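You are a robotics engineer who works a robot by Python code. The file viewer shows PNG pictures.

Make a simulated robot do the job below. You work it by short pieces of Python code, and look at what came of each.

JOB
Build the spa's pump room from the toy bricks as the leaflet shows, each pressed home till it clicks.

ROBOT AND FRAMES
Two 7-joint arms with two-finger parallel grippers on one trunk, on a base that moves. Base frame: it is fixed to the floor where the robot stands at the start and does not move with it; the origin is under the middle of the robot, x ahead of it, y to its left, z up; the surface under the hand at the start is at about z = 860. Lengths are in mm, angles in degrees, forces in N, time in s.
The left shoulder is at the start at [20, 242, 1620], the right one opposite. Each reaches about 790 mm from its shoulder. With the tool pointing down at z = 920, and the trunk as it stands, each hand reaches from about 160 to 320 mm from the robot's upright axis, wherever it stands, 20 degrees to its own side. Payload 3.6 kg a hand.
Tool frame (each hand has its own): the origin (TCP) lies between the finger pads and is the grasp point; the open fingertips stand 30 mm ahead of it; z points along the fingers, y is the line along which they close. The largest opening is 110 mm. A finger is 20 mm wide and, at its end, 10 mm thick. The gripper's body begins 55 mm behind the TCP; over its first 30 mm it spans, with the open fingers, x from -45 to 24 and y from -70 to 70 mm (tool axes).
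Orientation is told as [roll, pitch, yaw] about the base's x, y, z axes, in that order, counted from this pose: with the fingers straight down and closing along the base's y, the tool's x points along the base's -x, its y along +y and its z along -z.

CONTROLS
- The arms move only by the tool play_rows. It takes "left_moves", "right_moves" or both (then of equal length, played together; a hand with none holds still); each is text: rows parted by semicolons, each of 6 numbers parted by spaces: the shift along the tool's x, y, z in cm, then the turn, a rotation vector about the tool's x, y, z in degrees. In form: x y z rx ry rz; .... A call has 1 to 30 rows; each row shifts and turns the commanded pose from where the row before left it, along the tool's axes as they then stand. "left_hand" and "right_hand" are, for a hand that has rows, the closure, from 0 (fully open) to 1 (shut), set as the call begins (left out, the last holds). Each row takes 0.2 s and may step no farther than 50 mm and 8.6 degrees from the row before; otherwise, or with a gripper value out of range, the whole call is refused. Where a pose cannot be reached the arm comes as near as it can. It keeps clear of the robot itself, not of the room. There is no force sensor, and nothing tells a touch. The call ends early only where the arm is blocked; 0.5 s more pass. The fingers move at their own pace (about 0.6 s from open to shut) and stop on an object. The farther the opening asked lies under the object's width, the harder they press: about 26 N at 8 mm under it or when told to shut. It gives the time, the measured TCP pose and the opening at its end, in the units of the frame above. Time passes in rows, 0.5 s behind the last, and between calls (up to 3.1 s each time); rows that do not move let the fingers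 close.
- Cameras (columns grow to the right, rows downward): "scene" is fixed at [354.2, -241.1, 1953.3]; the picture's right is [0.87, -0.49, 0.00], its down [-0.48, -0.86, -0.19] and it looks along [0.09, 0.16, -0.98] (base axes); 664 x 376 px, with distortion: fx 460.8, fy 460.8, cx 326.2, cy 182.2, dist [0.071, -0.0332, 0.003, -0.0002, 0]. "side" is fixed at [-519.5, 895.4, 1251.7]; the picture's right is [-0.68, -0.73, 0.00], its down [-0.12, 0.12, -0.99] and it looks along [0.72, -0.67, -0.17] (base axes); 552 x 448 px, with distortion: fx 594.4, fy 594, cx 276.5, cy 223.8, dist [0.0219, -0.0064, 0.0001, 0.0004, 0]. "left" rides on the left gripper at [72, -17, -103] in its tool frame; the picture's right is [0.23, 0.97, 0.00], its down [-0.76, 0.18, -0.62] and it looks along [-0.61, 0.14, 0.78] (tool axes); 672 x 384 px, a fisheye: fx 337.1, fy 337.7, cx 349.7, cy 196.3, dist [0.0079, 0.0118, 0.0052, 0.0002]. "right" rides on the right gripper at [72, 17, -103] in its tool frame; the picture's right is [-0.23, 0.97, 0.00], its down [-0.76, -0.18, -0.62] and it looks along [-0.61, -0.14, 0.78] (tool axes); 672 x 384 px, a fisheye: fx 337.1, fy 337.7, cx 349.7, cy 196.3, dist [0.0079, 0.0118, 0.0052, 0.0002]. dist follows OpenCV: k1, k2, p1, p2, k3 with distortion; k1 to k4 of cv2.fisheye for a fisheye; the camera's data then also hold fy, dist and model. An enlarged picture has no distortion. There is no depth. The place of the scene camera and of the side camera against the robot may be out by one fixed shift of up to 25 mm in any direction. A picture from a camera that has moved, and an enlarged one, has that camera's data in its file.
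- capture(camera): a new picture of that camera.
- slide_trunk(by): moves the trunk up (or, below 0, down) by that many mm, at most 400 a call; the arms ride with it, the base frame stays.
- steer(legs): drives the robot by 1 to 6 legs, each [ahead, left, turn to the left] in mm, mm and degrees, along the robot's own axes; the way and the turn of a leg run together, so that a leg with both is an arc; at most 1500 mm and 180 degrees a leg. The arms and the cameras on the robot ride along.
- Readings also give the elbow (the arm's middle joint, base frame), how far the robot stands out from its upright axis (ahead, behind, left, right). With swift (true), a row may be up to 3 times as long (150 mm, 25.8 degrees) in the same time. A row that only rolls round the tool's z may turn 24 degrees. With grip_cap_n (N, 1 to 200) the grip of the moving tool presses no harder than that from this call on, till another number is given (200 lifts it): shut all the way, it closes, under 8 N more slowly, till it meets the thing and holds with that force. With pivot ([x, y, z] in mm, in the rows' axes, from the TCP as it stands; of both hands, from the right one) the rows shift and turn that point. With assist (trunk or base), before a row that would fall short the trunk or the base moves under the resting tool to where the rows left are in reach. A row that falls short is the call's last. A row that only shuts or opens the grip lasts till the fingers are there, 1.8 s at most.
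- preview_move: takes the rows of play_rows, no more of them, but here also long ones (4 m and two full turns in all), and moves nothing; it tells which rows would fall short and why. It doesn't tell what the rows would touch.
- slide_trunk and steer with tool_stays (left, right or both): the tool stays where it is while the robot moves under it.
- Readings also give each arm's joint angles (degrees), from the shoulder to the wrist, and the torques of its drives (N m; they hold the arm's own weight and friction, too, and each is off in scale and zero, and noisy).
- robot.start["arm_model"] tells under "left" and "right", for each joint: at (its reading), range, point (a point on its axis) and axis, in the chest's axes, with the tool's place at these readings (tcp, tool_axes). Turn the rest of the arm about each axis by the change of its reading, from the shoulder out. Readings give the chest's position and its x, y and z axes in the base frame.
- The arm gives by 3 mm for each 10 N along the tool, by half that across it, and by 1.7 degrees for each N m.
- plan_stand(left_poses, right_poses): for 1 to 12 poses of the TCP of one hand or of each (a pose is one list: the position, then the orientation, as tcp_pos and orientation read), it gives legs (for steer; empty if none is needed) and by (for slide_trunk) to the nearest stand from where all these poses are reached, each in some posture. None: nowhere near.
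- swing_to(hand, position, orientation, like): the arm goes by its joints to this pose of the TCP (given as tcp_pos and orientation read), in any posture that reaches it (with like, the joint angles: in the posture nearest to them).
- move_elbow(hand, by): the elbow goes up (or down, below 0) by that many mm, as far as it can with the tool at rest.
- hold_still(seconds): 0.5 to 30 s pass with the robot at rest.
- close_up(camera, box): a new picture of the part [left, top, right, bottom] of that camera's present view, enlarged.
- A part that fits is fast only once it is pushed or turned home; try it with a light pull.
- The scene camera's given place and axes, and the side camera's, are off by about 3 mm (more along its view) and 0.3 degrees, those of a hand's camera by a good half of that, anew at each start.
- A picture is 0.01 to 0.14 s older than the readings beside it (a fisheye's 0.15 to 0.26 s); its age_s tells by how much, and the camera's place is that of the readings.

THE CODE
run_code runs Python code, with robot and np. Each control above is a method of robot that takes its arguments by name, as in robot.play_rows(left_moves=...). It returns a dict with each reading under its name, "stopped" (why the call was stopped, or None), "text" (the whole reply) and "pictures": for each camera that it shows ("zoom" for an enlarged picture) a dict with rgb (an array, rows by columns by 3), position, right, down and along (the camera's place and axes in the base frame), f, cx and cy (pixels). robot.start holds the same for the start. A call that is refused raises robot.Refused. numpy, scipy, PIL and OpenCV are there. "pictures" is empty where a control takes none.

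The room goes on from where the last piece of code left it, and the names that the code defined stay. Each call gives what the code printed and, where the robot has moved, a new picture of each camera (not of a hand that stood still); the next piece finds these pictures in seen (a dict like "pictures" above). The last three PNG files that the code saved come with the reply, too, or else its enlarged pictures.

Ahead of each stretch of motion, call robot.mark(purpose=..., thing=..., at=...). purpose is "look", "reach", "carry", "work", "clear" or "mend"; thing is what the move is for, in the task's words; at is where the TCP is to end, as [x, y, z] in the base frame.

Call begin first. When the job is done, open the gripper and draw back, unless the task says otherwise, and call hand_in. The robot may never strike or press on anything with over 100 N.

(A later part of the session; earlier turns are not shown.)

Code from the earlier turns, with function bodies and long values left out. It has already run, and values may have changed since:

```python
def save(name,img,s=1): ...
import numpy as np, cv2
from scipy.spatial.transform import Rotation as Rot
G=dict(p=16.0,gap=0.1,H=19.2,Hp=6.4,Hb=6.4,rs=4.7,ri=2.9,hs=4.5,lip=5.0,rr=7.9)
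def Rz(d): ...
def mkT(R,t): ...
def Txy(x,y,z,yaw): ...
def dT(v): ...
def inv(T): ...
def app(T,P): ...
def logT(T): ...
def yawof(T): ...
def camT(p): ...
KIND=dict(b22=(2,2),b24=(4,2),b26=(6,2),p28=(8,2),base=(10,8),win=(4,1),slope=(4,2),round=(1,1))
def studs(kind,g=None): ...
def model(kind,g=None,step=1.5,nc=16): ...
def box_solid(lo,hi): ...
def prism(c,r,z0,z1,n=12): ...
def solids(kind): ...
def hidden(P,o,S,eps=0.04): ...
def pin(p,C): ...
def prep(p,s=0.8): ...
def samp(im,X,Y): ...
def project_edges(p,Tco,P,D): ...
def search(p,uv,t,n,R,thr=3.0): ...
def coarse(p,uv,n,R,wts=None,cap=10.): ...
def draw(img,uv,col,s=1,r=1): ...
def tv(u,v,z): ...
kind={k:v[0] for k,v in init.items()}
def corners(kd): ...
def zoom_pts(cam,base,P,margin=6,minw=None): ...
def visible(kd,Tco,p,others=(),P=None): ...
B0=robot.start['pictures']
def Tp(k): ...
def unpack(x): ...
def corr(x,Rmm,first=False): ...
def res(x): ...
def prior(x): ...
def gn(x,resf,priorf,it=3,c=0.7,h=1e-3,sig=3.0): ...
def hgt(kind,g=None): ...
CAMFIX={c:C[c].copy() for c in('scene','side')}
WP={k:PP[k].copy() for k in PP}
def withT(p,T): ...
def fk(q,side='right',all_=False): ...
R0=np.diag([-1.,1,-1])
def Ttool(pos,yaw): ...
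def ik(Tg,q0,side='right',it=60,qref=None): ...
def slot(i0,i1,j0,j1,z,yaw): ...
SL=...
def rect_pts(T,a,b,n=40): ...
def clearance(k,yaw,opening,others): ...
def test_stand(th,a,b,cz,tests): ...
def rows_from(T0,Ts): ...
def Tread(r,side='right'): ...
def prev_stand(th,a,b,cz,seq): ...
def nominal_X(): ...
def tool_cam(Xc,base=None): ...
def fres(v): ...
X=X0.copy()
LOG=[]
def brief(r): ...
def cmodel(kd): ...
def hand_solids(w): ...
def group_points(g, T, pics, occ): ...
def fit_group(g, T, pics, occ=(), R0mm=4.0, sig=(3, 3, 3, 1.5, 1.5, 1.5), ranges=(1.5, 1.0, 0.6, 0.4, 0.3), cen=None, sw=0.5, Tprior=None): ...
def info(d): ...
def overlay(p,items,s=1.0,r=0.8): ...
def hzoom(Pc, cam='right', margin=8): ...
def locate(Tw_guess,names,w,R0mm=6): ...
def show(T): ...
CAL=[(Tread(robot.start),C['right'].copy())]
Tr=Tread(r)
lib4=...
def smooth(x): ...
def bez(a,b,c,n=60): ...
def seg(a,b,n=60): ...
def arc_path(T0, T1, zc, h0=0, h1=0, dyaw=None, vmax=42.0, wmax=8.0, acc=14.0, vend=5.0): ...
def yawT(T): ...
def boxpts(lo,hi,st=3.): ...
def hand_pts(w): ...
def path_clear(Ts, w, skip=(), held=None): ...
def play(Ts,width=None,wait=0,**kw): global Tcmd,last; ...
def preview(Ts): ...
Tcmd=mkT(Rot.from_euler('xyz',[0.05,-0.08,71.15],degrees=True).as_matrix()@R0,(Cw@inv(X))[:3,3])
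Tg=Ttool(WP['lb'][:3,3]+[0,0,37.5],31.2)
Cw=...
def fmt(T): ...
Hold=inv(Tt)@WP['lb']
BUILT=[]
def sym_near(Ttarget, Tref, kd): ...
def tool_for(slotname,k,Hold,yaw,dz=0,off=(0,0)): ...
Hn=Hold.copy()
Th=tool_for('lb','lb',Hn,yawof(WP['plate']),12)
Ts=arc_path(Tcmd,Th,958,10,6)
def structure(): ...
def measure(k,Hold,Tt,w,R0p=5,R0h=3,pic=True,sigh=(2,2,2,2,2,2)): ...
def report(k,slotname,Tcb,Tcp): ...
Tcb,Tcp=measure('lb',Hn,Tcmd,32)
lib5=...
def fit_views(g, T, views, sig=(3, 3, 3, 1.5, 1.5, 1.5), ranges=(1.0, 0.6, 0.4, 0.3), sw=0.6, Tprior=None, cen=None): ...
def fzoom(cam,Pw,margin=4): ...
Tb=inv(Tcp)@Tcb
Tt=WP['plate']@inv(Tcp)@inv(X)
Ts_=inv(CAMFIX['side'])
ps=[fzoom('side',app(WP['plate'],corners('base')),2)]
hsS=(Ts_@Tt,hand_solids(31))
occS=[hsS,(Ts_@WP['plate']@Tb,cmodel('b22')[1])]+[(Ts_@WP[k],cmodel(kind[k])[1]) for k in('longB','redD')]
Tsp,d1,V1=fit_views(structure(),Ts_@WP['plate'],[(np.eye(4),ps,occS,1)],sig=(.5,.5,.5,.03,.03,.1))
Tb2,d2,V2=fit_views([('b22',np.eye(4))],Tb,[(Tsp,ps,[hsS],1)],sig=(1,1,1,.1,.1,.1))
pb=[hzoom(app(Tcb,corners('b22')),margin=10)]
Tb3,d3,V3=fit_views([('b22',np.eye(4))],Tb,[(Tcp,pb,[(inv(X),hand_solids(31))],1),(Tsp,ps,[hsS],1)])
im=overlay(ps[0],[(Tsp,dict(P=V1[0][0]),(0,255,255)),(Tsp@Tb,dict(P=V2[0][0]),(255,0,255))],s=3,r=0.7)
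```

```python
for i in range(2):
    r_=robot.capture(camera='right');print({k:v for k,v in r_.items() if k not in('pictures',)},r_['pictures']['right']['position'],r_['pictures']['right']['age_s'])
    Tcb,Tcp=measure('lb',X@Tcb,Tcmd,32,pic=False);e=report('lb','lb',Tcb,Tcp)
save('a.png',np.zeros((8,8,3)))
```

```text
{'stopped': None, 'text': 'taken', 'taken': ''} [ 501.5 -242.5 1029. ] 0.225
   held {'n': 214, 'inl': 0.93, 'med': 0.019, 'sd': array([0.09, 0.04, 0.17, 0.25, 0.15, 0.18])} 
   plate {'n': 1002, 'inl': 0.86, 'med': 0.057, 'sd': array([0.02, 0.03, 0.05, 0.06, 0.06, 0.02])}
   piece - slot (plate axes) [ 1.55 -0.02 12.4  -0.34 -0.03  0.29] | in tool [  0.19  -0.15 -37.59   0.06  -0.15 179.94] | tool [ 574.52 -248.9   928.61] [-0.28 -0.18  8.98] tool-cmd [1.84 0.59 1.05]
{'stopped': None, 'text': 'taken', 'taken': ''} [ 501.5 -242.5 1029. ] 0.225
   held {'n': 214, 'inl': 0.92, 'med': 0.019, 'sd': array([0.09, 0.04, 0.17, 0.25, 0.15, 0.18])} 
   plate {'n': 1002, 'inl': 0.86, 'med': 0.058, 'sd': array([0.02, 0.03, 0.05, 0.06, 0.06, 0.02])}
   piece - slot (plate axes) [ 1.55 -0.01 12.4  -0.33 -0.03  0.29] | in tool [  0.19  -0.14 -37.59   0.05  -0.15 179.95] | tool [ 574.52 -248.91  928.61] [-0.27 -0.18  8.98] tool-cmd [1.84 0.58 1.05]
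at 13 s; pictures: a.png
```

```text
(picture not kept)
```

```python
hsH=(inv(X),hand_solids(31));occ=[hsH,(Tcb,cmodel('b22')[1])]
tiles=[]
for c in [(-56,-40),(-56,0),(-56,40),(-8,-40),(-8,40),(40,-40),(40,0)]:
    p=hzoom(app(Tcp,corners('b22')*[1.5,1.5,0.2]+[c[0],c[1],6]),margin=2)
    if p is not None: tiles.append(p)
Tq,dq=fit_group(structure(),Tcp,tiles,occ,R0mm=0,ranges=(0.6,0.4,0.3,0.3));print(info(dq),fmt(inv(Tcp)@Tq))
save('a.png',np.hstack([overlay(tiles[i],[(Tq,dq,(255,0,255))],r=1) for i in(0,2)]))
save('b.png',overlay(pb[0],[(Tcb,dict(P=V3[0][0]),(255,0,255))],s=2,r=1))
```

```text
{'n': 917, 'inl': 0.86, 'med': 0.043, 'sd': array([0.02, 0.02, 0.04, 0.05, 0.05, 0.02])} [ 0.03  0.   -0.03  0.06  0.04 -0.02]
at 13 s; pictures: a.png, b.png
```

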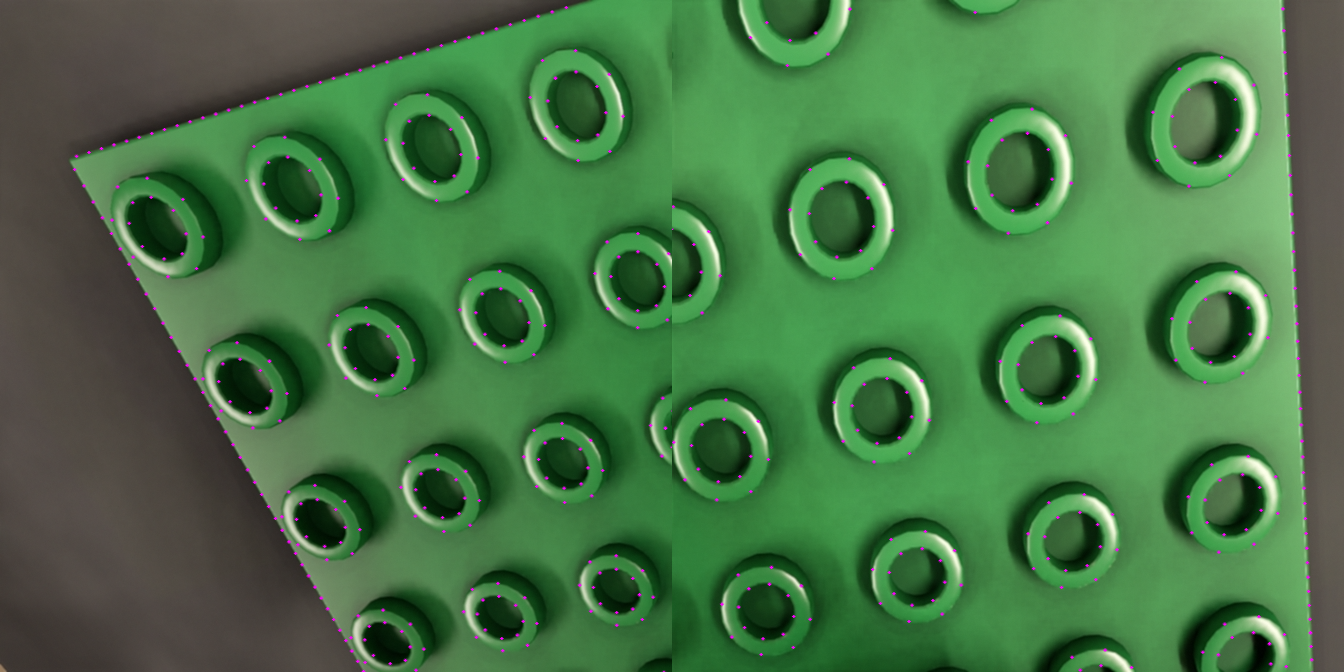

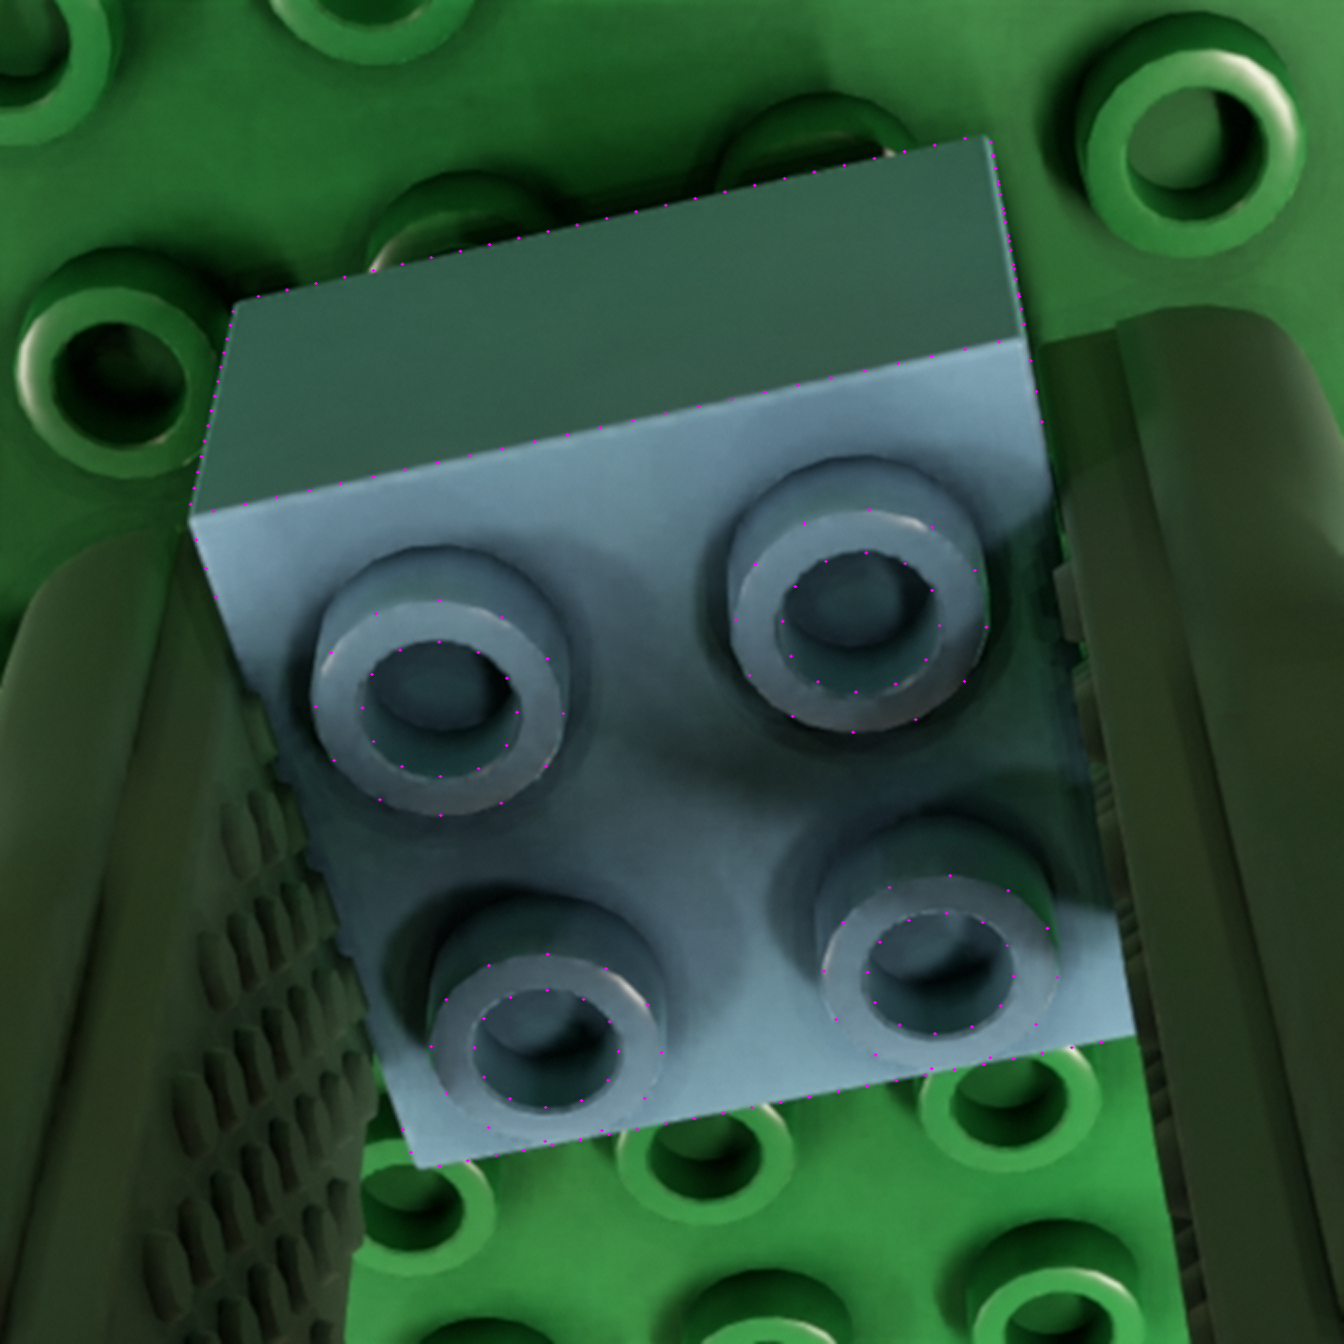

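```python
pb=[hzoom(app(Tcb,corners('b22')),margin=10)]
ps2=[fzoom('side',app(WP['plate']@Tb,corners('b22')),2)]
gk2=['gap','H','Hb','rs','ri','hs']
def unp(x):
    g=dict(G);g.update(zip(gk2,x[18:24]))
    return Tq@dT(x[:6]),Tsp@dT(x[6:12]),Tb@dT(x[12:18]),g
JO=[]
def addobs(cam,kd,pics,Tco,occ):
    P,D,K=model(kd,step=1.0,nc=24 if kd!='base' else 12)
    for p in pics:
        v=visible(kd,Tco,p,occ,P);JO.append(dict(c=cam,kd=kd,p=p,v=v))
addobs('h','base',tiles,Tq,[hsH,(Tcb,cmodel('b22')[1])]);addobs('h','b22',pb,Tcb,[hsH])
addobs('s','base',ps,Tsp,occS);addobs('s','b22',ps2+ps,Tsp@Tb,[hsS])
def jT(o,A,Bs,Tb_): return (A if o['c']=='h' else Bs)@(Tb_ if o['kd']=='b22' else np.eye(4))
def jm(g): return {kd:model(kd,g,step=1.0,nc=24 if kd!='base' else 12) for kd in('base','b22')}
def jcorr(x,Rmm):
    A,Bs,Tb_,g=unp(x);M=jm(g)
    for o in JO:
        P,D,K=M[o['kd']];v=o['v'];uv,t,n,dep=project_edges(o['p'],jT(o,A,Bs,Tb_),P[v],D[v]);ppm=o['p']['f']/np.median(dep)
        off,st,ok=search(o['p'],uv,t,n,max(2,(Rmm if o['c']=='h' else 1.5*Rmm)*ppm))
        o['idx']=np.where(v)[0][ok];o['q']=(uv+n*off[:,None])[ok];o['n']=n[ok];o['sc']=max(0.5,0.07*ppm);o['K']=K[v][ok];o['ppm']=ppm
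def jres(x,split=False):
    A,Bs,Tb_,g=unp(x);M=jm(g);r=[]
    for o in JO:
        uv=pin(o['p'],app(jT(o,A,Bs,Tb_),M[o['kd']][0][o['idx']]));r.append(((uv-o['q'])*o['n']).sum(1)/o['sc'])
    return r if split else np.concatenate(r)
gg=np.array([G[k] for k in gk2])
def jpr(x): return np.r_[x[:6]/2,x[6:9]/.5,x[9:12]/[.03,.03,.1],x[12:18]/2,(x[18:24]-gg)/0.3]
xj=np.r_[np.zeros(18),gg];xj[12:15]=Tb[:3,:3].T@[0.3,0,-0.7]
for Rmm in(1,0.6,0.4,0.3):
    jcorr(xj,Rmm);xj,cov=gn(xj,jres,jpr,it=1,c=1.0)
A,Bs,Tb_,g=unp(xj);print(fmt(Tb_),xj[:12],dict(zip(gk2,xj[18:].round(2))),np.sqrt(np.diag(cov)).round(2))
for o,r_ in zip(JO,jres(xj,True)): print(o['c'],o['kd'],len(r_),[round(float(np.median(np.abs(r_[o['K']==k]))*o['sc']/o['ppm']),3) if (o['K']==k).any() else None for k in range(5)])
P=model('b22')[0];P=P[visible('b22',Bs@Tb_,ps2[0],[hsS],P)]
im=overlay(ps2[0],[(Bs@Tb_,dict(P=P),(255,0,255)),(Bs,dict(P=V1[0][0]),(0,255,255))],s=3,r=0.8);save('a.png',im[350:1000,300:1350])
```

```text
[   2.02   15.69   17.83    0.65    0.47 -179.7 ] [ 0.    0.   -0.09 -0.04  0.02 -0.    0.   -0.38 -0.12 -0.01  0.02 -0.02] {'gap': np.float64(0.22), 'H': np.float64(19.23), 'Hb': np.float64(6.08), 'rs': np.float64(4.59), 'ri': np.float64(2.95), 'hs': np.float64(4.29)} [0.01 0.01 0.05 0.03 0.02 0.01 0.26 0.37 0.12 0.02 0.02 0.05 0.05 0.06 0.07 0.15 0.12 0.12 0.01 0.07 0.05 0.01 0.01 0.03]
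h base 444 [0.009, None, None, 0.034, 0.027]
h base 384 [0.009, None, None, 0.02, 0.022]
h base 359 [0.033, None, None, 0.034, 0.023]
h base 409 [0.014, None, None, 0.027, 0.033]
h base 250 [0.041, None, None, 0.026, 0.031]
h base 153 [0.01, None, None, 0.029, 0.02]
h base 144 [None, None, None, 0.026, 0.014]
h b22 330 [0.024, 0.017, 0.023, 0.038, 0.027]
s base 2224 [0.031, 0.201, 0.071, 0.198, 0.159]
s b22 225 [0.419, 0.429, 0.14, 0.206, 0.188]
s b22 227 [0.339, 0.254, 0.15, 0.329, 0.196]
at 13 s; pictures: a.png
```

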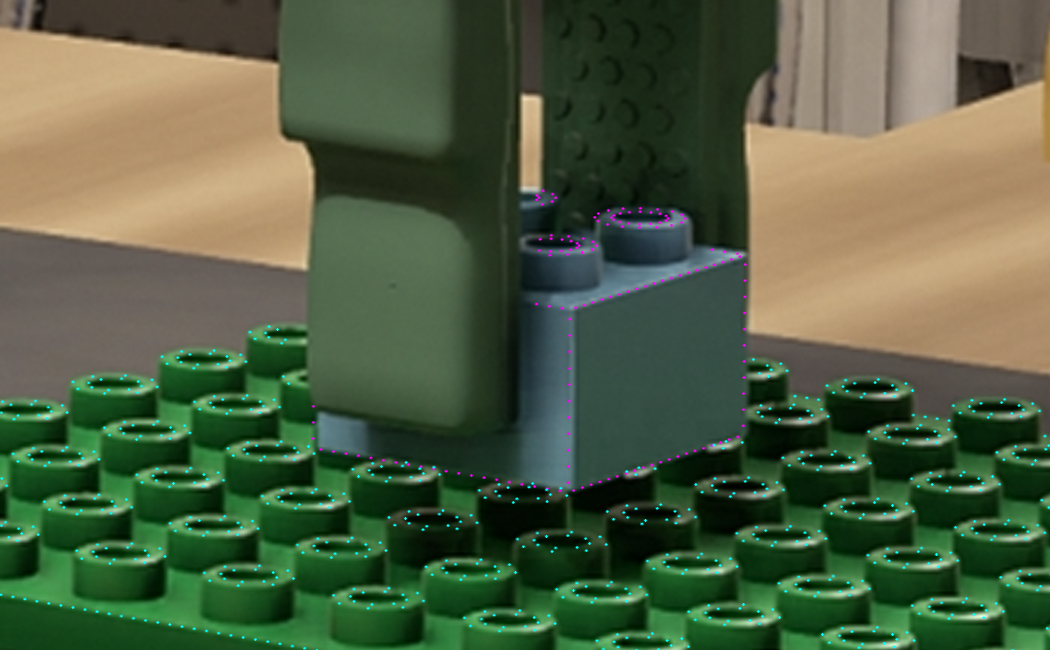

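```python
def corrected(Tc,e,slotname):
    # commanded pose that takes the piece's error e (plate axes, about its bottom centre) to zero
    Rp=WP['plate'][:3,:3];c=app(WP['plate'],SL[slotname][:3,3]+e[:3])
    Rc=Rot.from_rotvec(-Rp@e[3:],degrees=True).as_matrix()
    D=mkT(Rc,c-Rc@c-Rp@e[:3]);return D@Tc
def up(T,dz):
    T=T.copy();T[2,3]+=dz;return T
e1=np.array([1.8,-0.1,11.7,-0.4,-0.1,0.3])
Tseat=corrected(Tcmd,e1,'lb')
robot.mark(purpose='work',thing='press the light blue 2x2 brick home',at=[float(v) for v in Tseat[:3,3]])
play([up(Tseat,z) for z in(9,6.5,4,1.5,-1,-2.5)])
print(last['right_joint torques'],LOG[-2]['right_joint torques'])
Hold=X@Tcb
Tcb,Tcp=measure('lb',Hold,up(Tcmd,3),32);e=report('lb','lb',Tcb,Tcp)
z=fzoom('side',app(WP['plate']@SL['lb'],corners('b22')),2);save('b.png',z['rgb'][100:350,100:450],3)
```

```text
t 14.3 stop None tcp [572.9, -249.5, 918.6] [-0.2, -0.2, 8.5] w 30.6 q [-37.4, 22.8, 58.2, 78.7, 72.5, -92.9, 30.8] chest [-24.4, -26.7, 1415.5]
   rows 6 read-cmd [1.9 0.4 5.2] [-0.6  -0.3   0.16]
[-3.7, 3.72, 0.98, 0.1, -0.16, 0.36, -0.1] [-4.87, 8.42, 4.67, 4.2, -0.09, 0.05, -0.05]
   held {'n': 214, 'inl': 0.93, 'med': 0.018, 'sd': array([0.09, 0.04, 0.16, 0.25, 0.15, 0.18])} 
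   plate {'n': 968, 'inl': 0.86, 'med': 0.055, 'sd': array([0.02, 0.03, 0.05, 0.06, 0.06, 0.02])}
   piece - slot (plate axes) [-1.68  0.98  4.22  0.06 -0.14 -0.18] | in tool [  0.17  -0.15 -37.56   0.06  -0.17 179.96] | tool [ 571.17 -248.66  920.39] [ 0.12 -0.3   8.5 ] tool-cmd [0.18 1.23 7.03]
at 14 s; pictures: scene, right, side, a.png, b.png
```

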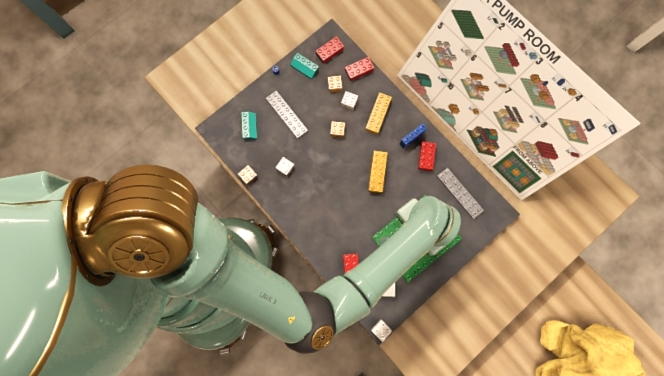

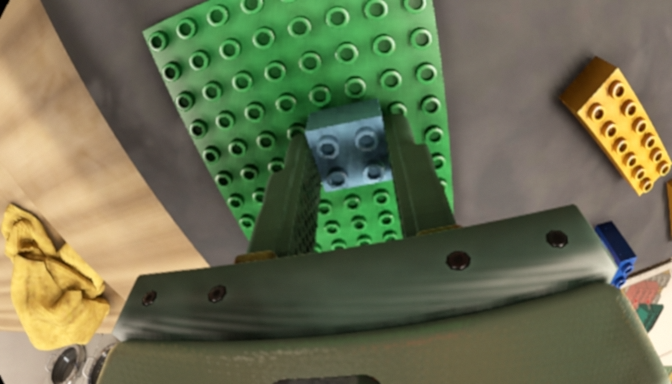

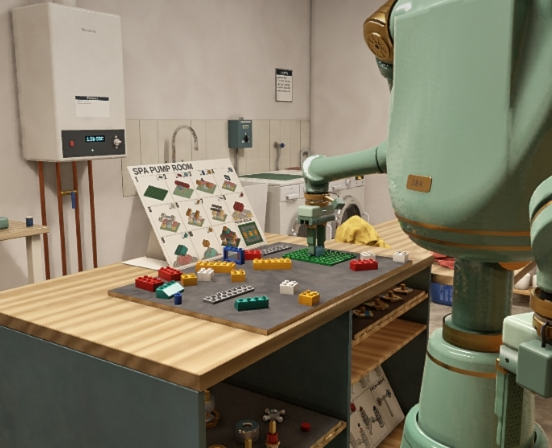

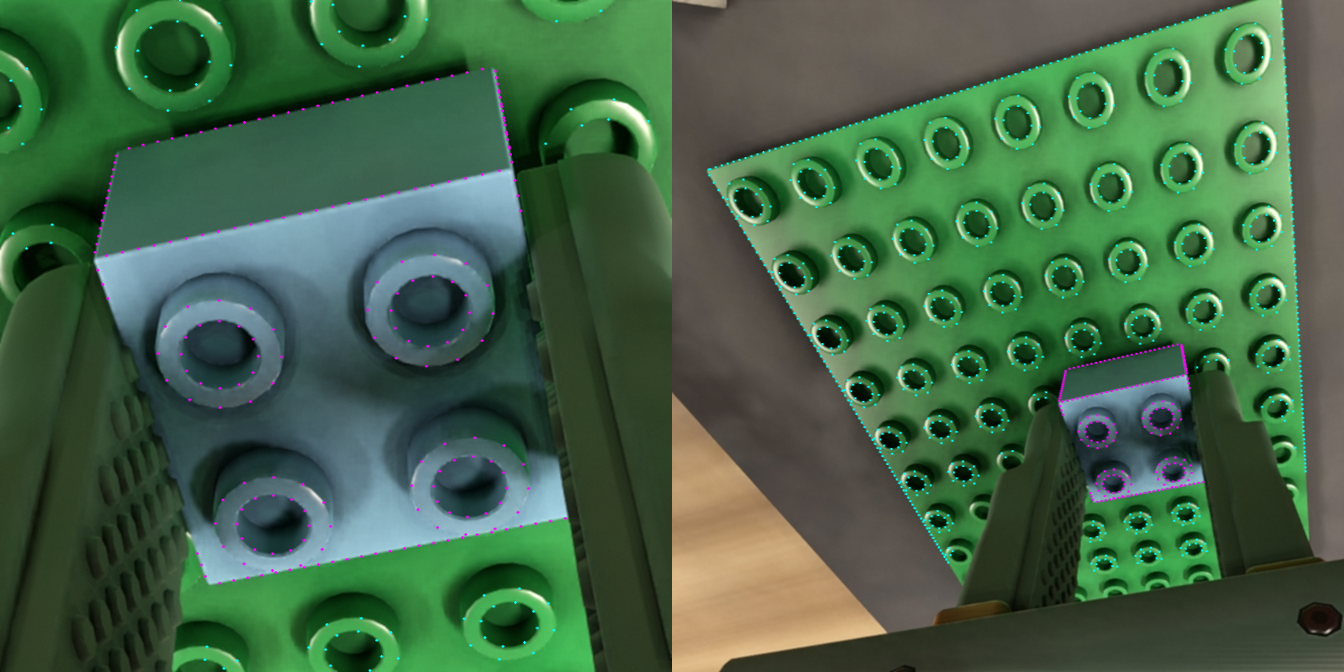

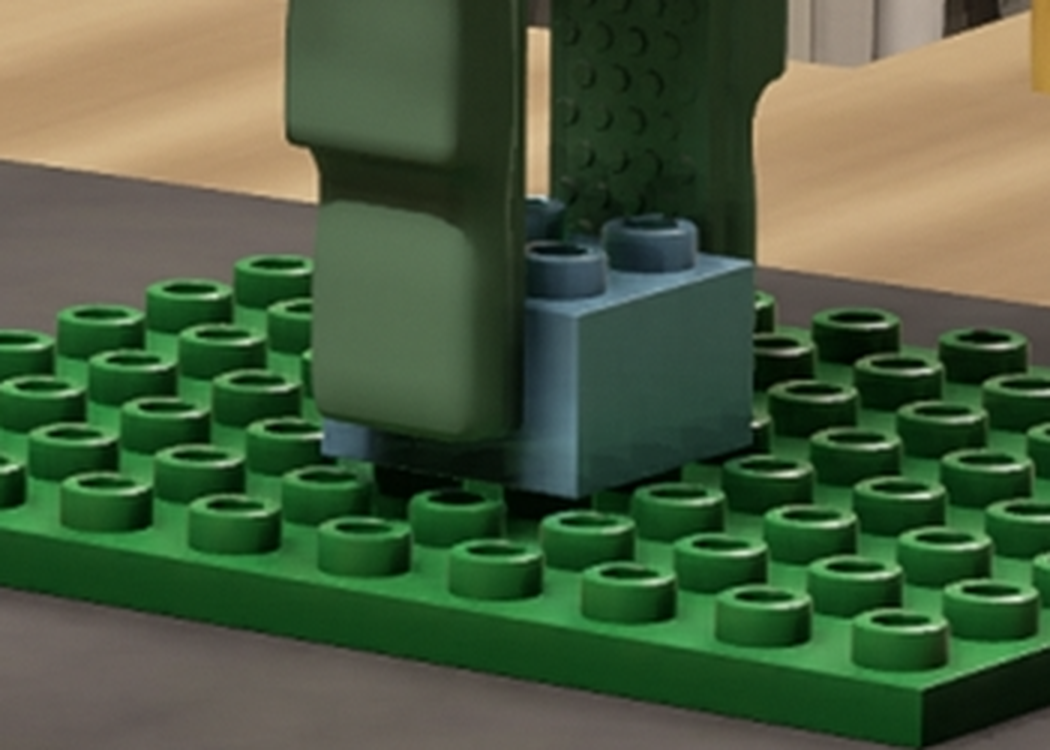

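```python
def plate_fixed(Tt,w,extra=(),cams=('side','scene'),sig=(2,2,.3,.03,.03,1)):
    views=[]
    for c in cams:
        Tc=inv(CAMFIX[c]);Pw=np.concatenate([app(WP['plate']@T,corners(kd)) for kd,T in structure()])
        p=[fzoom(c,Pw,2)]
        occ=[(Tc@Tt,hand_solids(w)+[box_solid([-60,-75,-260],[100,75,-55])])]+[(Tc@T,cmodel(kd)[1]) for kd,T in extra]
        if c=='side': occ+=[(Tc@WP[k],cmodel(kind[k])[1]) for k in WP if k in('longB','redD','orB') and k not in dict(BUILT)]
        views.append((Tc,p,occ,1))
    T,d,V=fit_views(structure(),WP['plate'],views,sig=sig,ranges=(2,1.2,0.8,0.6))
    print('   plate by fixed cameras',d,'moved',fmt(inv(WP['plate'])@T));return T,views,V
Tt=WP['plate']@inv(Tcp)@inv(X)
T_,views,V=plate_fixed(Tt,31,[('b22',Tt@X@Tcb)])
save('a.png',overlay(views[1][1][0],[(views[1][0]@T_,dict(P=V[1][0]),(255,0,255))],s=1.5,r=0.6))
Cw,d,pics=locate(Tt,['longB'],31,R0mm=2);print(info(d),show(Cw@inv(X)))
for L in LOG: print(L['right_joint angles'],L['right_joint torques'])
```

```text
plate by fixed cameras {'n': [1358, 0], 'med': [0.103, None], 'sd': array([0.53, 0.78, 0.22, 0.02, 0.02, 0.09])} moved [ 0.17 -0.16  0.09 -0.01 -0.   -0.02]
{'n': 571, 'inl': 0.95, 'med': 0.032, 'sd': array([0.04, 0.08, 0.07, 0.06, 0.07, 0.02])} (array([ 571.07, -248.91,  920.18]), array([ 0.15, -0.21,  8.49]))
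[0.2, 9.0, -8.1, 103.5, 54.9, -128.0, 55.8] [7.31, 1.0, 1.29, 6.37, -0.02, -0.04, -0.01]
[-0.5, -3.4, 2.7, 105.1, 43.5, -129.7, 43.2] [6.64, -0.5, -0.62, 6.18, -0.09, 0.03, 0.0]
[-11.9, -2.1, 0.7, 107.4, 36.4, -115.8, 77.1] [4.17, -0.47, -0.12, 6.31, -0.04, 0.06, -0.04]
[-38.2, 22.9, 58.6, 80.6, 73.2, -94.6, 32.1] [-4.87, 8.42, 4.67, 4.2, -0.09, 0.05, -0.05]
[-37.4, 22.8, 58.2, 78.7, 72.5, -92.9, 30.8] [-3.7, 3.72, 0.98, 0.1, -0.16, 0.36, -0.1]
at 14 s; pictures: a.png
```

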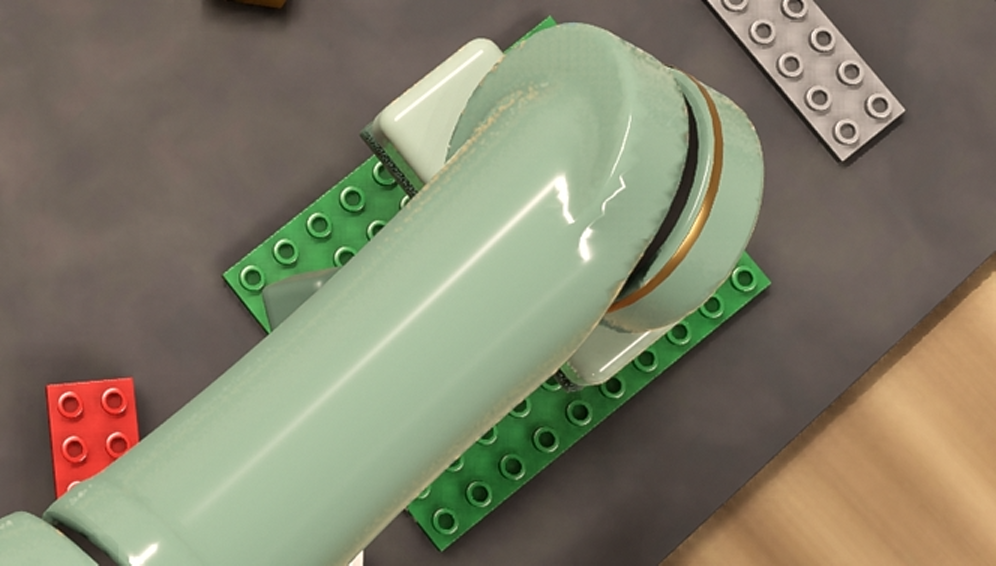

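```python
robot.mark(purpose='mend',thing='line up the light blue 2x2 brick with its studs',at=[float(v) for v in Tseat[:3,3]])
Tn=corrected(Tcmd,np.array([-1.5,0.9,0,0,0,-0.1]),'lb')
play([up(Tcmd,4),up(Tcmd,7),up(Tn,7.3)])
print(last['right_joint torques'])
Tcb,Tcp=measure('lb',X@Tcb,Tcmd,32,pic=False);e=report('lb','lb',Tcb,Tcp)
save('a.png',np.zeros((8,8,3)))
```

```text
t 15.3 stop None tcp [573.9, -250.6, 918.0] [0.3, 0.0, 8.5] w 30.6 q [-37.6, 22.9, 58.4, 78.6, 73.1, -93.1, 30.7] chest [-21.7, -28.2, 1414.7]
   rows 3 read-cmd [ 1.3 -0.  -2.7] [-0.1  -0.1   0.06]
[-4.68, 9.26, 4.62, 4.1, -0.06, -0.02, -0.02]
   held {'n': 214, 'inl': 0.95, 'med': 0.017, 'sd': array([0.09, 0.04, 0.16, 0.25, 0.15, 0.18])} 
   plate {'n': 969, 'inl': 0.86, 'med': 0.056, 'sd': array([0.02, 0.03, 0.05, 0.06, 0.06, 0.02])}
   piece - slot (plate axes) [-1.45  0.2   4.27  0.33 -0.01 -0.19] | in tool [  0.17  -0.15 -37.56   0.06  -0.17 179.97] | tool [ 571.61 -249.55  920.45] [ 0.39 -0.18  8.48] tool-cmd [-1.    1.01 -0.21]
at 15 s; pictures: scene, side, a.png
```

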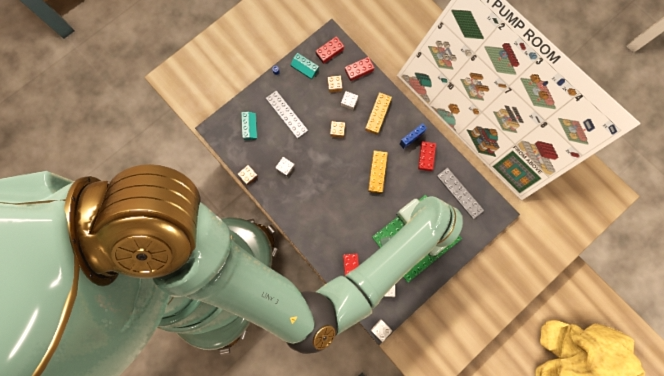

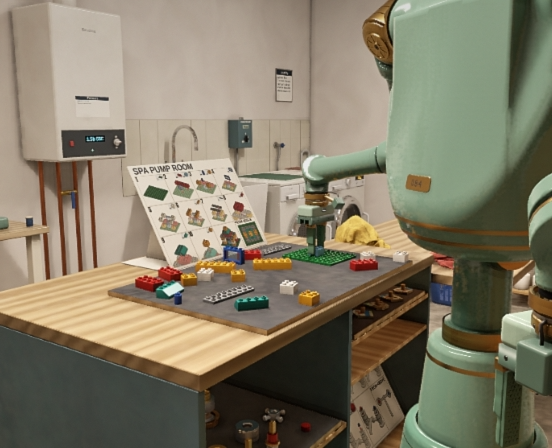

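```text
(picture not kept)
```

```python
np.set_printoptions(suppress=True,precision=3,linewidth=170)
for L in LOG:
    print(L['clock'],L['chest position'],np.array(L['chest axes'])[2]*1000,round(np.degrees(np.arctan2(L['chest axes'][0][1],L['chest axes'][0][0])),2),L['robot x, y, heading'],L['left_tcp_pos'],L['trunk travel left (down, up)'],L['right_elbow'])
def chestT(L): return mkT(np.array(L['chest axes']).T,L['chest position'])
for L in LOG[1:]:
    T,pts,axs=fk(L['right_joint angles'],'right',True);Tc=chestT(L);print((Tc@T)[:3,3].round(1),L['right_tcp_pos'])
Jv=(Tc[:3,:3]@np.cross(axs,T[:3,3]-pts).T);print('mm per deg\n',(Jv*np.pi/180).round(2));print('rot\n',(Tc[:3,:3]@axs.T).round(2))
print('torque for 10 N up',(Jv.T@[0,0,10]/1000).round(2))
save('a.png',np.zeros((8,8,3)))
```

```text
3.6 [-24.9, -33.8, 1620.8] [  -0.1    0.9 1000. ] 71.26 [-22.9, -36.4, 71.2] [-337.3, 406.5, 1176.2] [-733.0, 30.0] [264.4, -77.9, 1312.6]
6.7 [-21.7, -26.8, 1414.1] [  6.5  18.8 999.8] 71.23 [-22.9, -36.4, 71.1] [-335.4, 406.8, 972.0] [-528.0, 235.0] [203.2, -58.5, 1099.9]
8.7 [-22.0, -26.7, 1414.1] [  6.3  18.9 999.8] 71.23 [-22.9, -36.4, 71.1] [-335.6, 407.0, 971.5] [-528.0, 235.0] [189.7, -120.0, 1105.3]
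13.0 [-22.4, -28.3, 1414.9] [  6.3  18.6 999.8] 71.23 [-22.9, -36.4, 71.1] [-335.5, 406.9, 971.5] [-528.0, 235.0] [298.2, -291.2, 1192.3]
14.3 [-24.4, -26.7, 1415.5] [  4.4  19.3 999.8] 71.23 [-22.9, -36.4, 71.1] [-338.5, 406.9, 969.0] [-528.0, 235.0] [296.6, -287.7, 1190.4]
15.3 [-21.7, -28.2, 1414.7] [  6.3  18.6 999.8] 71.24 [-22.9, -36.4, 71.1] [-335.6, 406.1, 969.9] [-528.0, 235.0] [303.5, -286.3, 1191.4]
[311.1 205.1 949.6] [312.2, 203.9, 949.1]
[288.5 149.8 906.4] [289.5, 148.6, 906.1]
[ 574.2 -250.7  925.9] [575.1, -249.6, 925.4]
[ 572.2 -249.8  918.7] [572.9, -249.5, 918.6]
[ 573.9 -252.   917.7] [573.9, -250.6, 918.0]
mm per deg
 [[ 2.79  8.2   3.75  2.71 -0.63  2.23  0.  ]
 [ 8.21  1.76 -2.93  4.67  3.18  1.81 -0.  ]
 [-0.7   5.37  3.69  3.37  0.01  0.01 -0.  ]]
rot
 [[ 0.95 -0.25  0.18  0.28  0.96  0.55 -0.  ]
 [-0.32 -0.74 -0.67 -0.66  0.19 -0.67  0.  ]
 [-0.    0.63 -0.72  0.69 -0.21 -0.5  -1.  ]]
torque for 10 N up [-0.4   3.08  2.12  1.93  0.01  0.   -0.  ]
at 15 s; pictures: a.png
```

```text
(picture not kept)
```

```python
Tt=WP['plate']@inv(Tcp)@inv(X)
Cw,d,pics=locate(Tt,['longB'],31,R0mm=4);print(info(d),show(Cw@inv(X)),show(Tt))
print('plate now',fmt(Cw@Tcp),fmt(WP['plate']))
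T_,views,V=plate_fixed(Tt,31,[('b22',Tt@X@Tcb)],cams=('side',))
z=fzoom('side',app(WP['plate']@SL['lb'],corners('b22')),2);save('b.png',z['rgb'][100:350,100:450],3)
```

```text
{'n': 576, 'inl': 0.94, 'med': 0.029, 'sd': array([0.04, 0.08, 0.07, 0.06, 0.07, 0.02])} (array([ 571.53, -249.83,  920.29]), array([ 0.41, -0.1 ,  8.48])) (array([ 571.61, -249.55,  920.45]), array([ 0.39, -0.18,  8.48]))
plate now [ 575.59 -265.47  872.06    0.02    0.09    8.64] [ 575.75 -265.21  872.22    0.      0.      8.64]
   plate by fixed cameras {'n': [1360], 'med': [0.107], 'sd': array([0.53, 0.78, 0.22, 0.02, 0.02, 0.09])} moved [ 0.19 -0.17  0.1  -0.01 -0.   -0.03]
at 15 s; pictures: b.png
```

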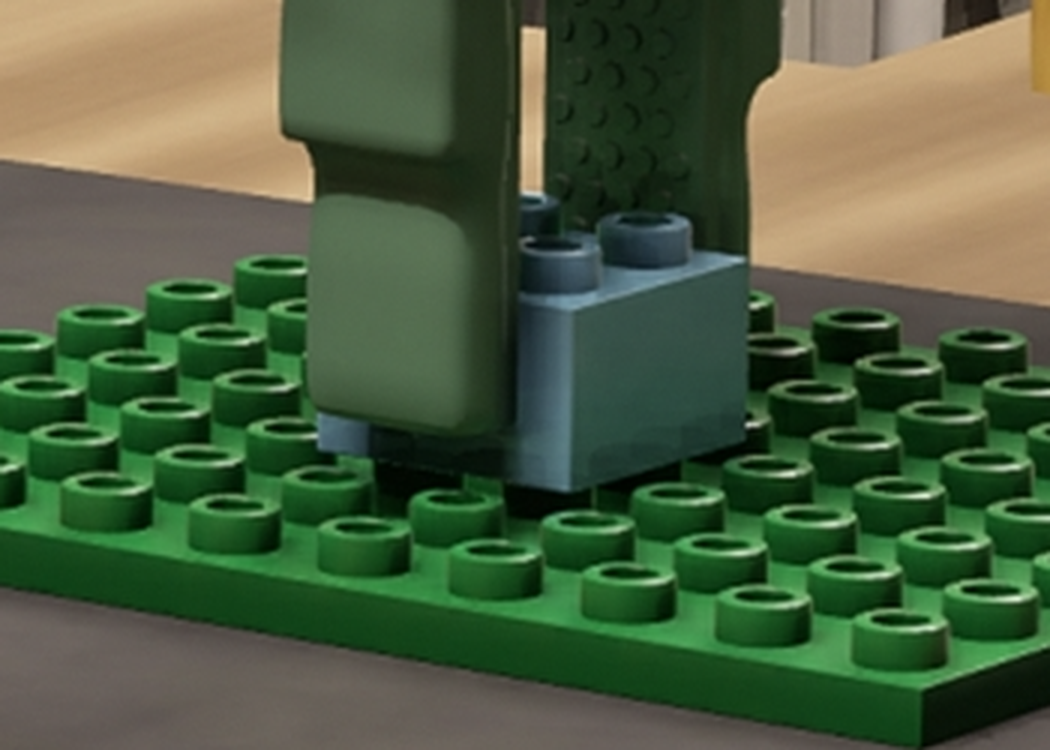

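```python
r=robot.hold_still(seconds=0.5);brief(r);last=r
Tcb,Tcp=measure('lb',X@Tcb,Tcmd,32,pic=False);e=report('lb','lb',Tcb,Tcp)
z=fzoom('side',app(WP['plate']@SL['lb'],corners('b22')),2);save('b.png',z['rgb'][100:350,100:450],3)
```

```text
t 15.8 stop None tcp [573.9, -250.6, 918.0] [0.3, 0.0, 8.5] w 30.6 q [-37.6, 22.9, 58.4, 78.7, 73.1, -93.1, 30.7] chest [-21.7, -28.1, 1414.8]
   held {'n': 214, 'inl': 0.94, 'med': 0.018, 'sd': array([0.09, 0.04, 0.16, 0.25, 0.15, 0.18])} 
   plate {'n': 981, 'inl': 0.86, 'med': 0.055, 'sd': array([0.02, 0.03, 0.04, 0.06, 0.06, 0.02])}
   piece - slot (plate axes) [ 0.05 -0.29  4.26  0.33 -0.02 -0.18] | in tool [  0.11  -0.1  -37.39   0.05  -0.17 179.97] | tool [ 573.22 -249.85  920.27] [ 0.38 -0.2   8.48] tool-cmd [ 0.61  0.71 -0.39]
at 16 s; pictures: scene, side, b.png
```

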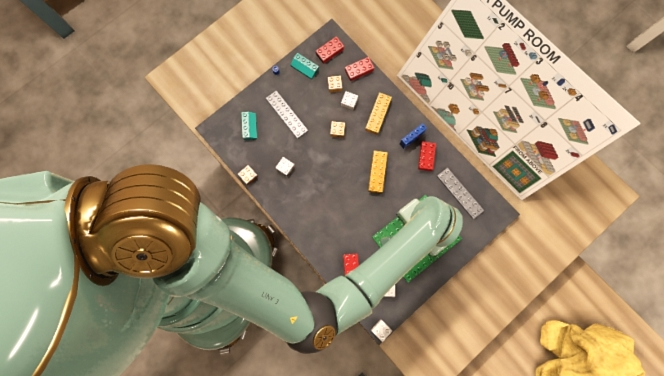

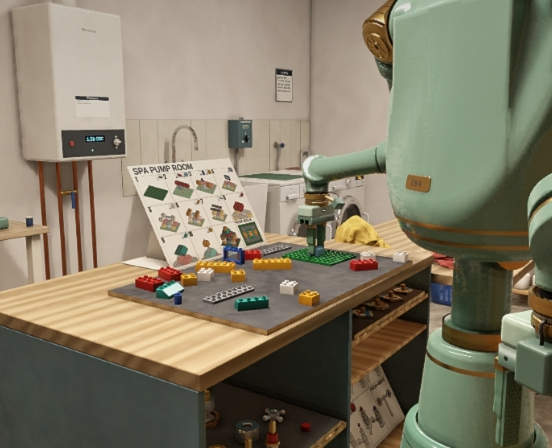

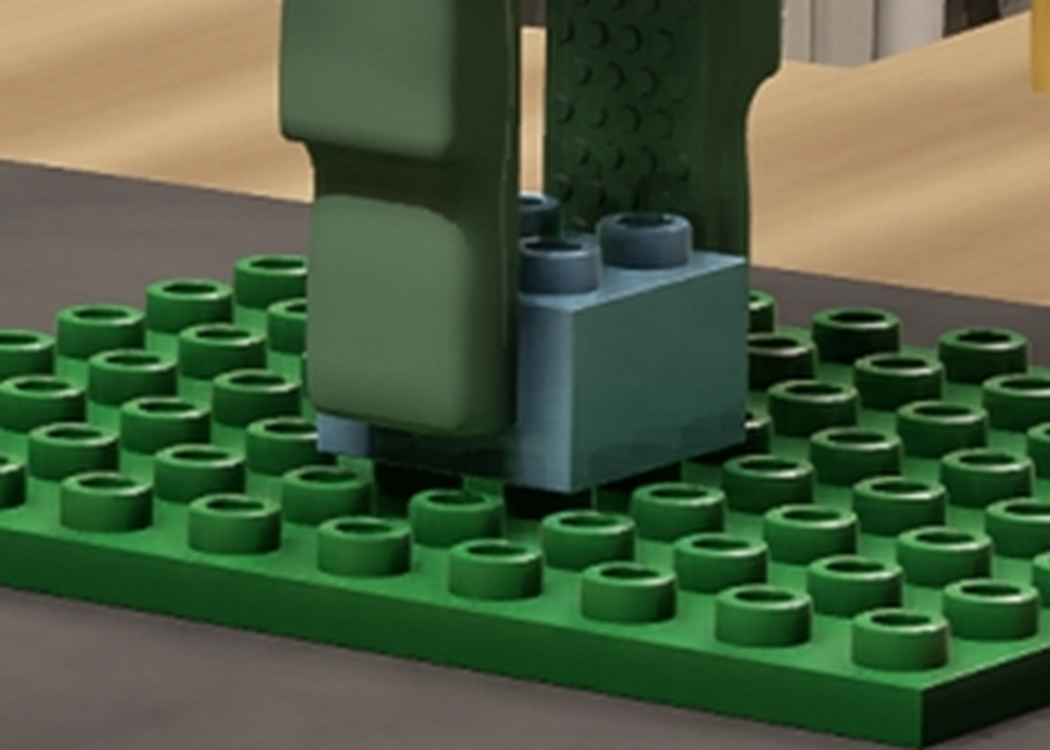

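```python
robot.mark(purpose='work',thing='press the light blue 2x2 brick home',at=[float(v) for v in Tseat[:3,3]])
Tseat=corrected(Tcmd,np.array([0,-0.2,4.26,0.2,0,-0.1]),'lb')
play([up(Tseat,z) for z in(2.5,0.5,-1.5,-3.5,-3.5,-3.5)])
print(last['right_joint torques'],np.array(last['chest axes'])[2]*1000)
Tcb,Tcp=measure('lb',X@Tcb,up(Tcmd,4),32,pic=False);e=report('lb','lb',Tcb,Tcp)
z=fzoom('side',app(WP['plate']@SL['lb'],corners('b22')),2);save('b.png',z['rgb'][100:350,100:450],3)
```

```text
t 17.1 stop None tcp [575.6, -250.0, 914.1] [0.2, -0.1, 8.6] w 30.6 q [-37.0, 23.1, 58.1, 77.5, 72.5, -92.3, 29.9] chest [-21.4, -27.3, 1415.1]
   rows 6 read-cmd [3.  0.2 1.2] [ 0.   -0.2   0.06]
[-4.74, 6.2, 2.97, 2.47, -0.1, 0.04, 0.02] [  5.4  19.  999.8]
   held {'n': 214, 'inl': 0.83, 'med': 0.02, 'sd': array([0.11, 0.04, 0.19, 0.25, 0.19, 0.2 ])} 
   plate {'n': 958, 'inl': 0.85, 'med': 0.053, 'sd': array([0.02, 0.03, 0.04, 0.06, 0.06, 0.02])}
   piece - slot (plate axes) [-0.    0.12  0.37  0.26  0.08  0.03] | in tool [  0.09  -0.11 -37.44   0.04  -0.26 180.  ] | tool [ 573.14 -249.39  916.44] [ 0.3  -0.18  8.67] tool-cmd [0.57 0.84 3.53]
at 17 s; pictures: scene, right, side, b.png
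```

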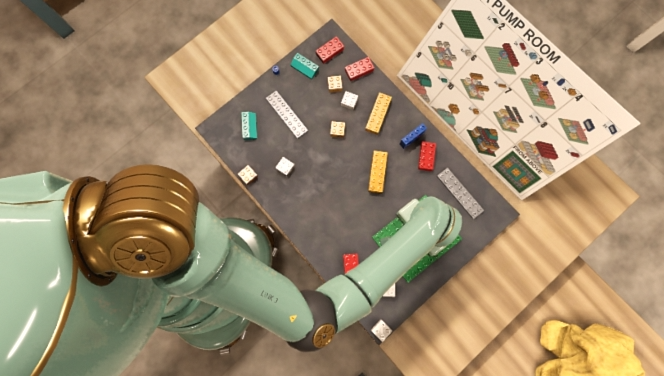

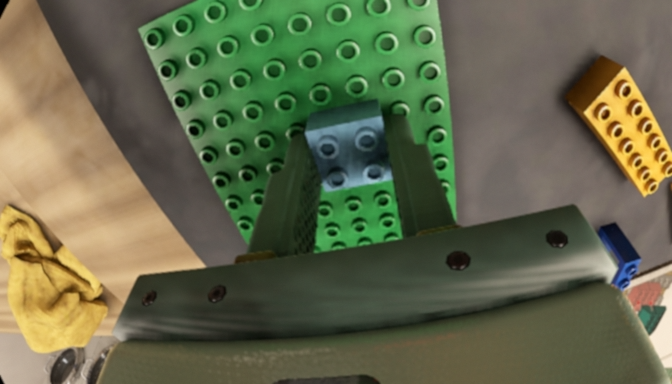

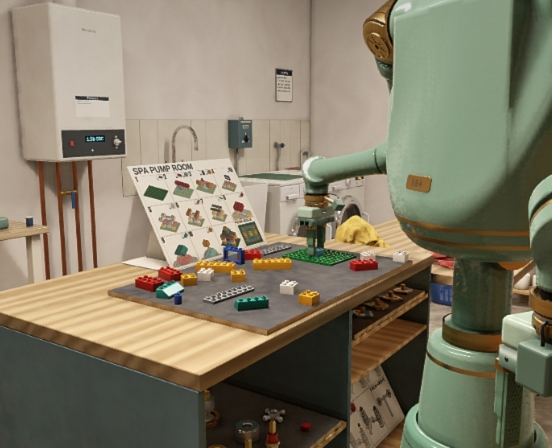

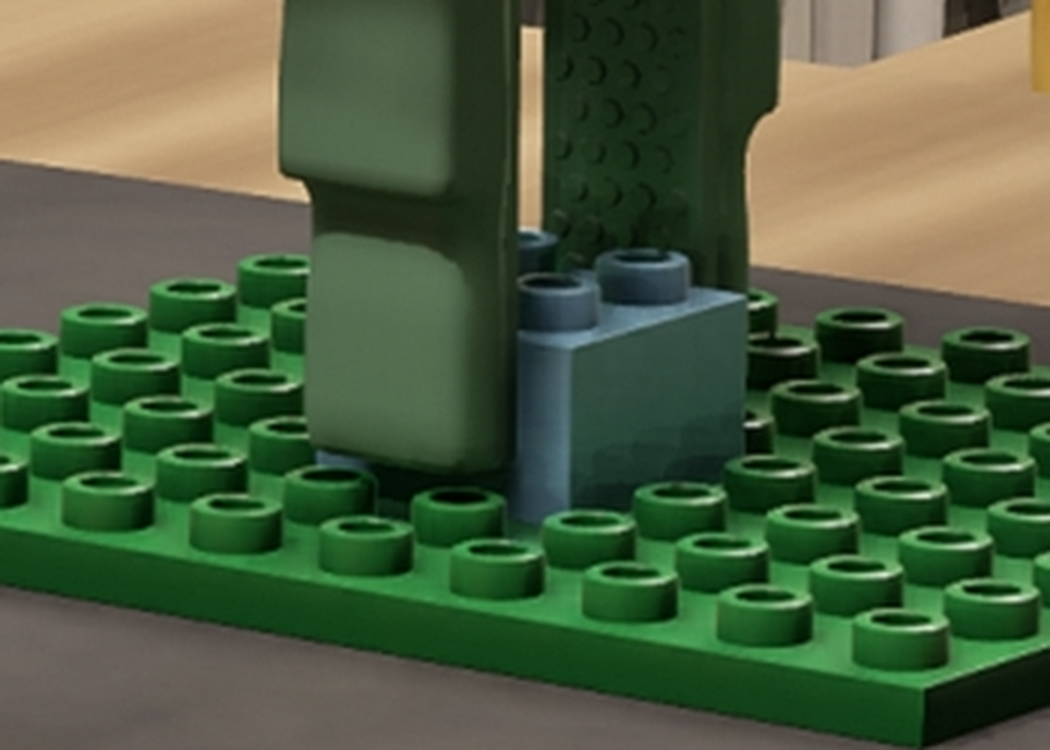

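```python
play([up(Tseat,z) for z in(-6,-8.5,-8.5,-8.5)])
print(last['right_joint torques'],np.array(last['chest axes'])[2]*1000)
Tcb,Tcp=measure('lb',X@Tcb,up(Tcmd,8),32,pic=False);e=report('lb','lb',Tcb,Tcp)
z=fzoom('side',app(WP['plate']@SL['lb'],corners('b22')),2);save('b.png',z['rgb'][100:350,100:450],3)
```

```text
t 18.0 stop None tcp [575.6, -250.0, 913.8] [0.2, -0.1, 8.6] w 30.6 q [-36.9, 23.3, 58.0, 77.0, 72.5, -92.1, 29.6] chest [-25.2, -26.6, 1415.9]
   rows 4 read-cmd [3.  0.2 5.9] [ 0.   -0.2   0.06]
[-4.67, 2.8, 1.02, -0.22, -0.37, 0.15, -0.1] [  4.4  19.4 999.8]
   held {'n': 214, 'inl': 0.87, 'med': 0.022, 'sd': array([0.11, 0.04, 0.19, 0.25, 0.19, 0.19])} 
   plate {'n': 958, 'inl': 0.85, 'med': 0.055, 'sd': array([0.02, 0.03, 0.04, 0.06, 0.06, 0.02])}
   piece - slot (plate axes) [-0.08  0.12  0.18  0.26  0.12  0.03] | in tool [  0.01  -0.09 -37.38   0.03  -0.34 180.  ] | tool [ 573.11 -249.4   916.18] [ 0.29 -0.22  8.67] tool-cmd [0.54 0.83 8.27]
at 18 s; pictures: scene, side, b.png
```

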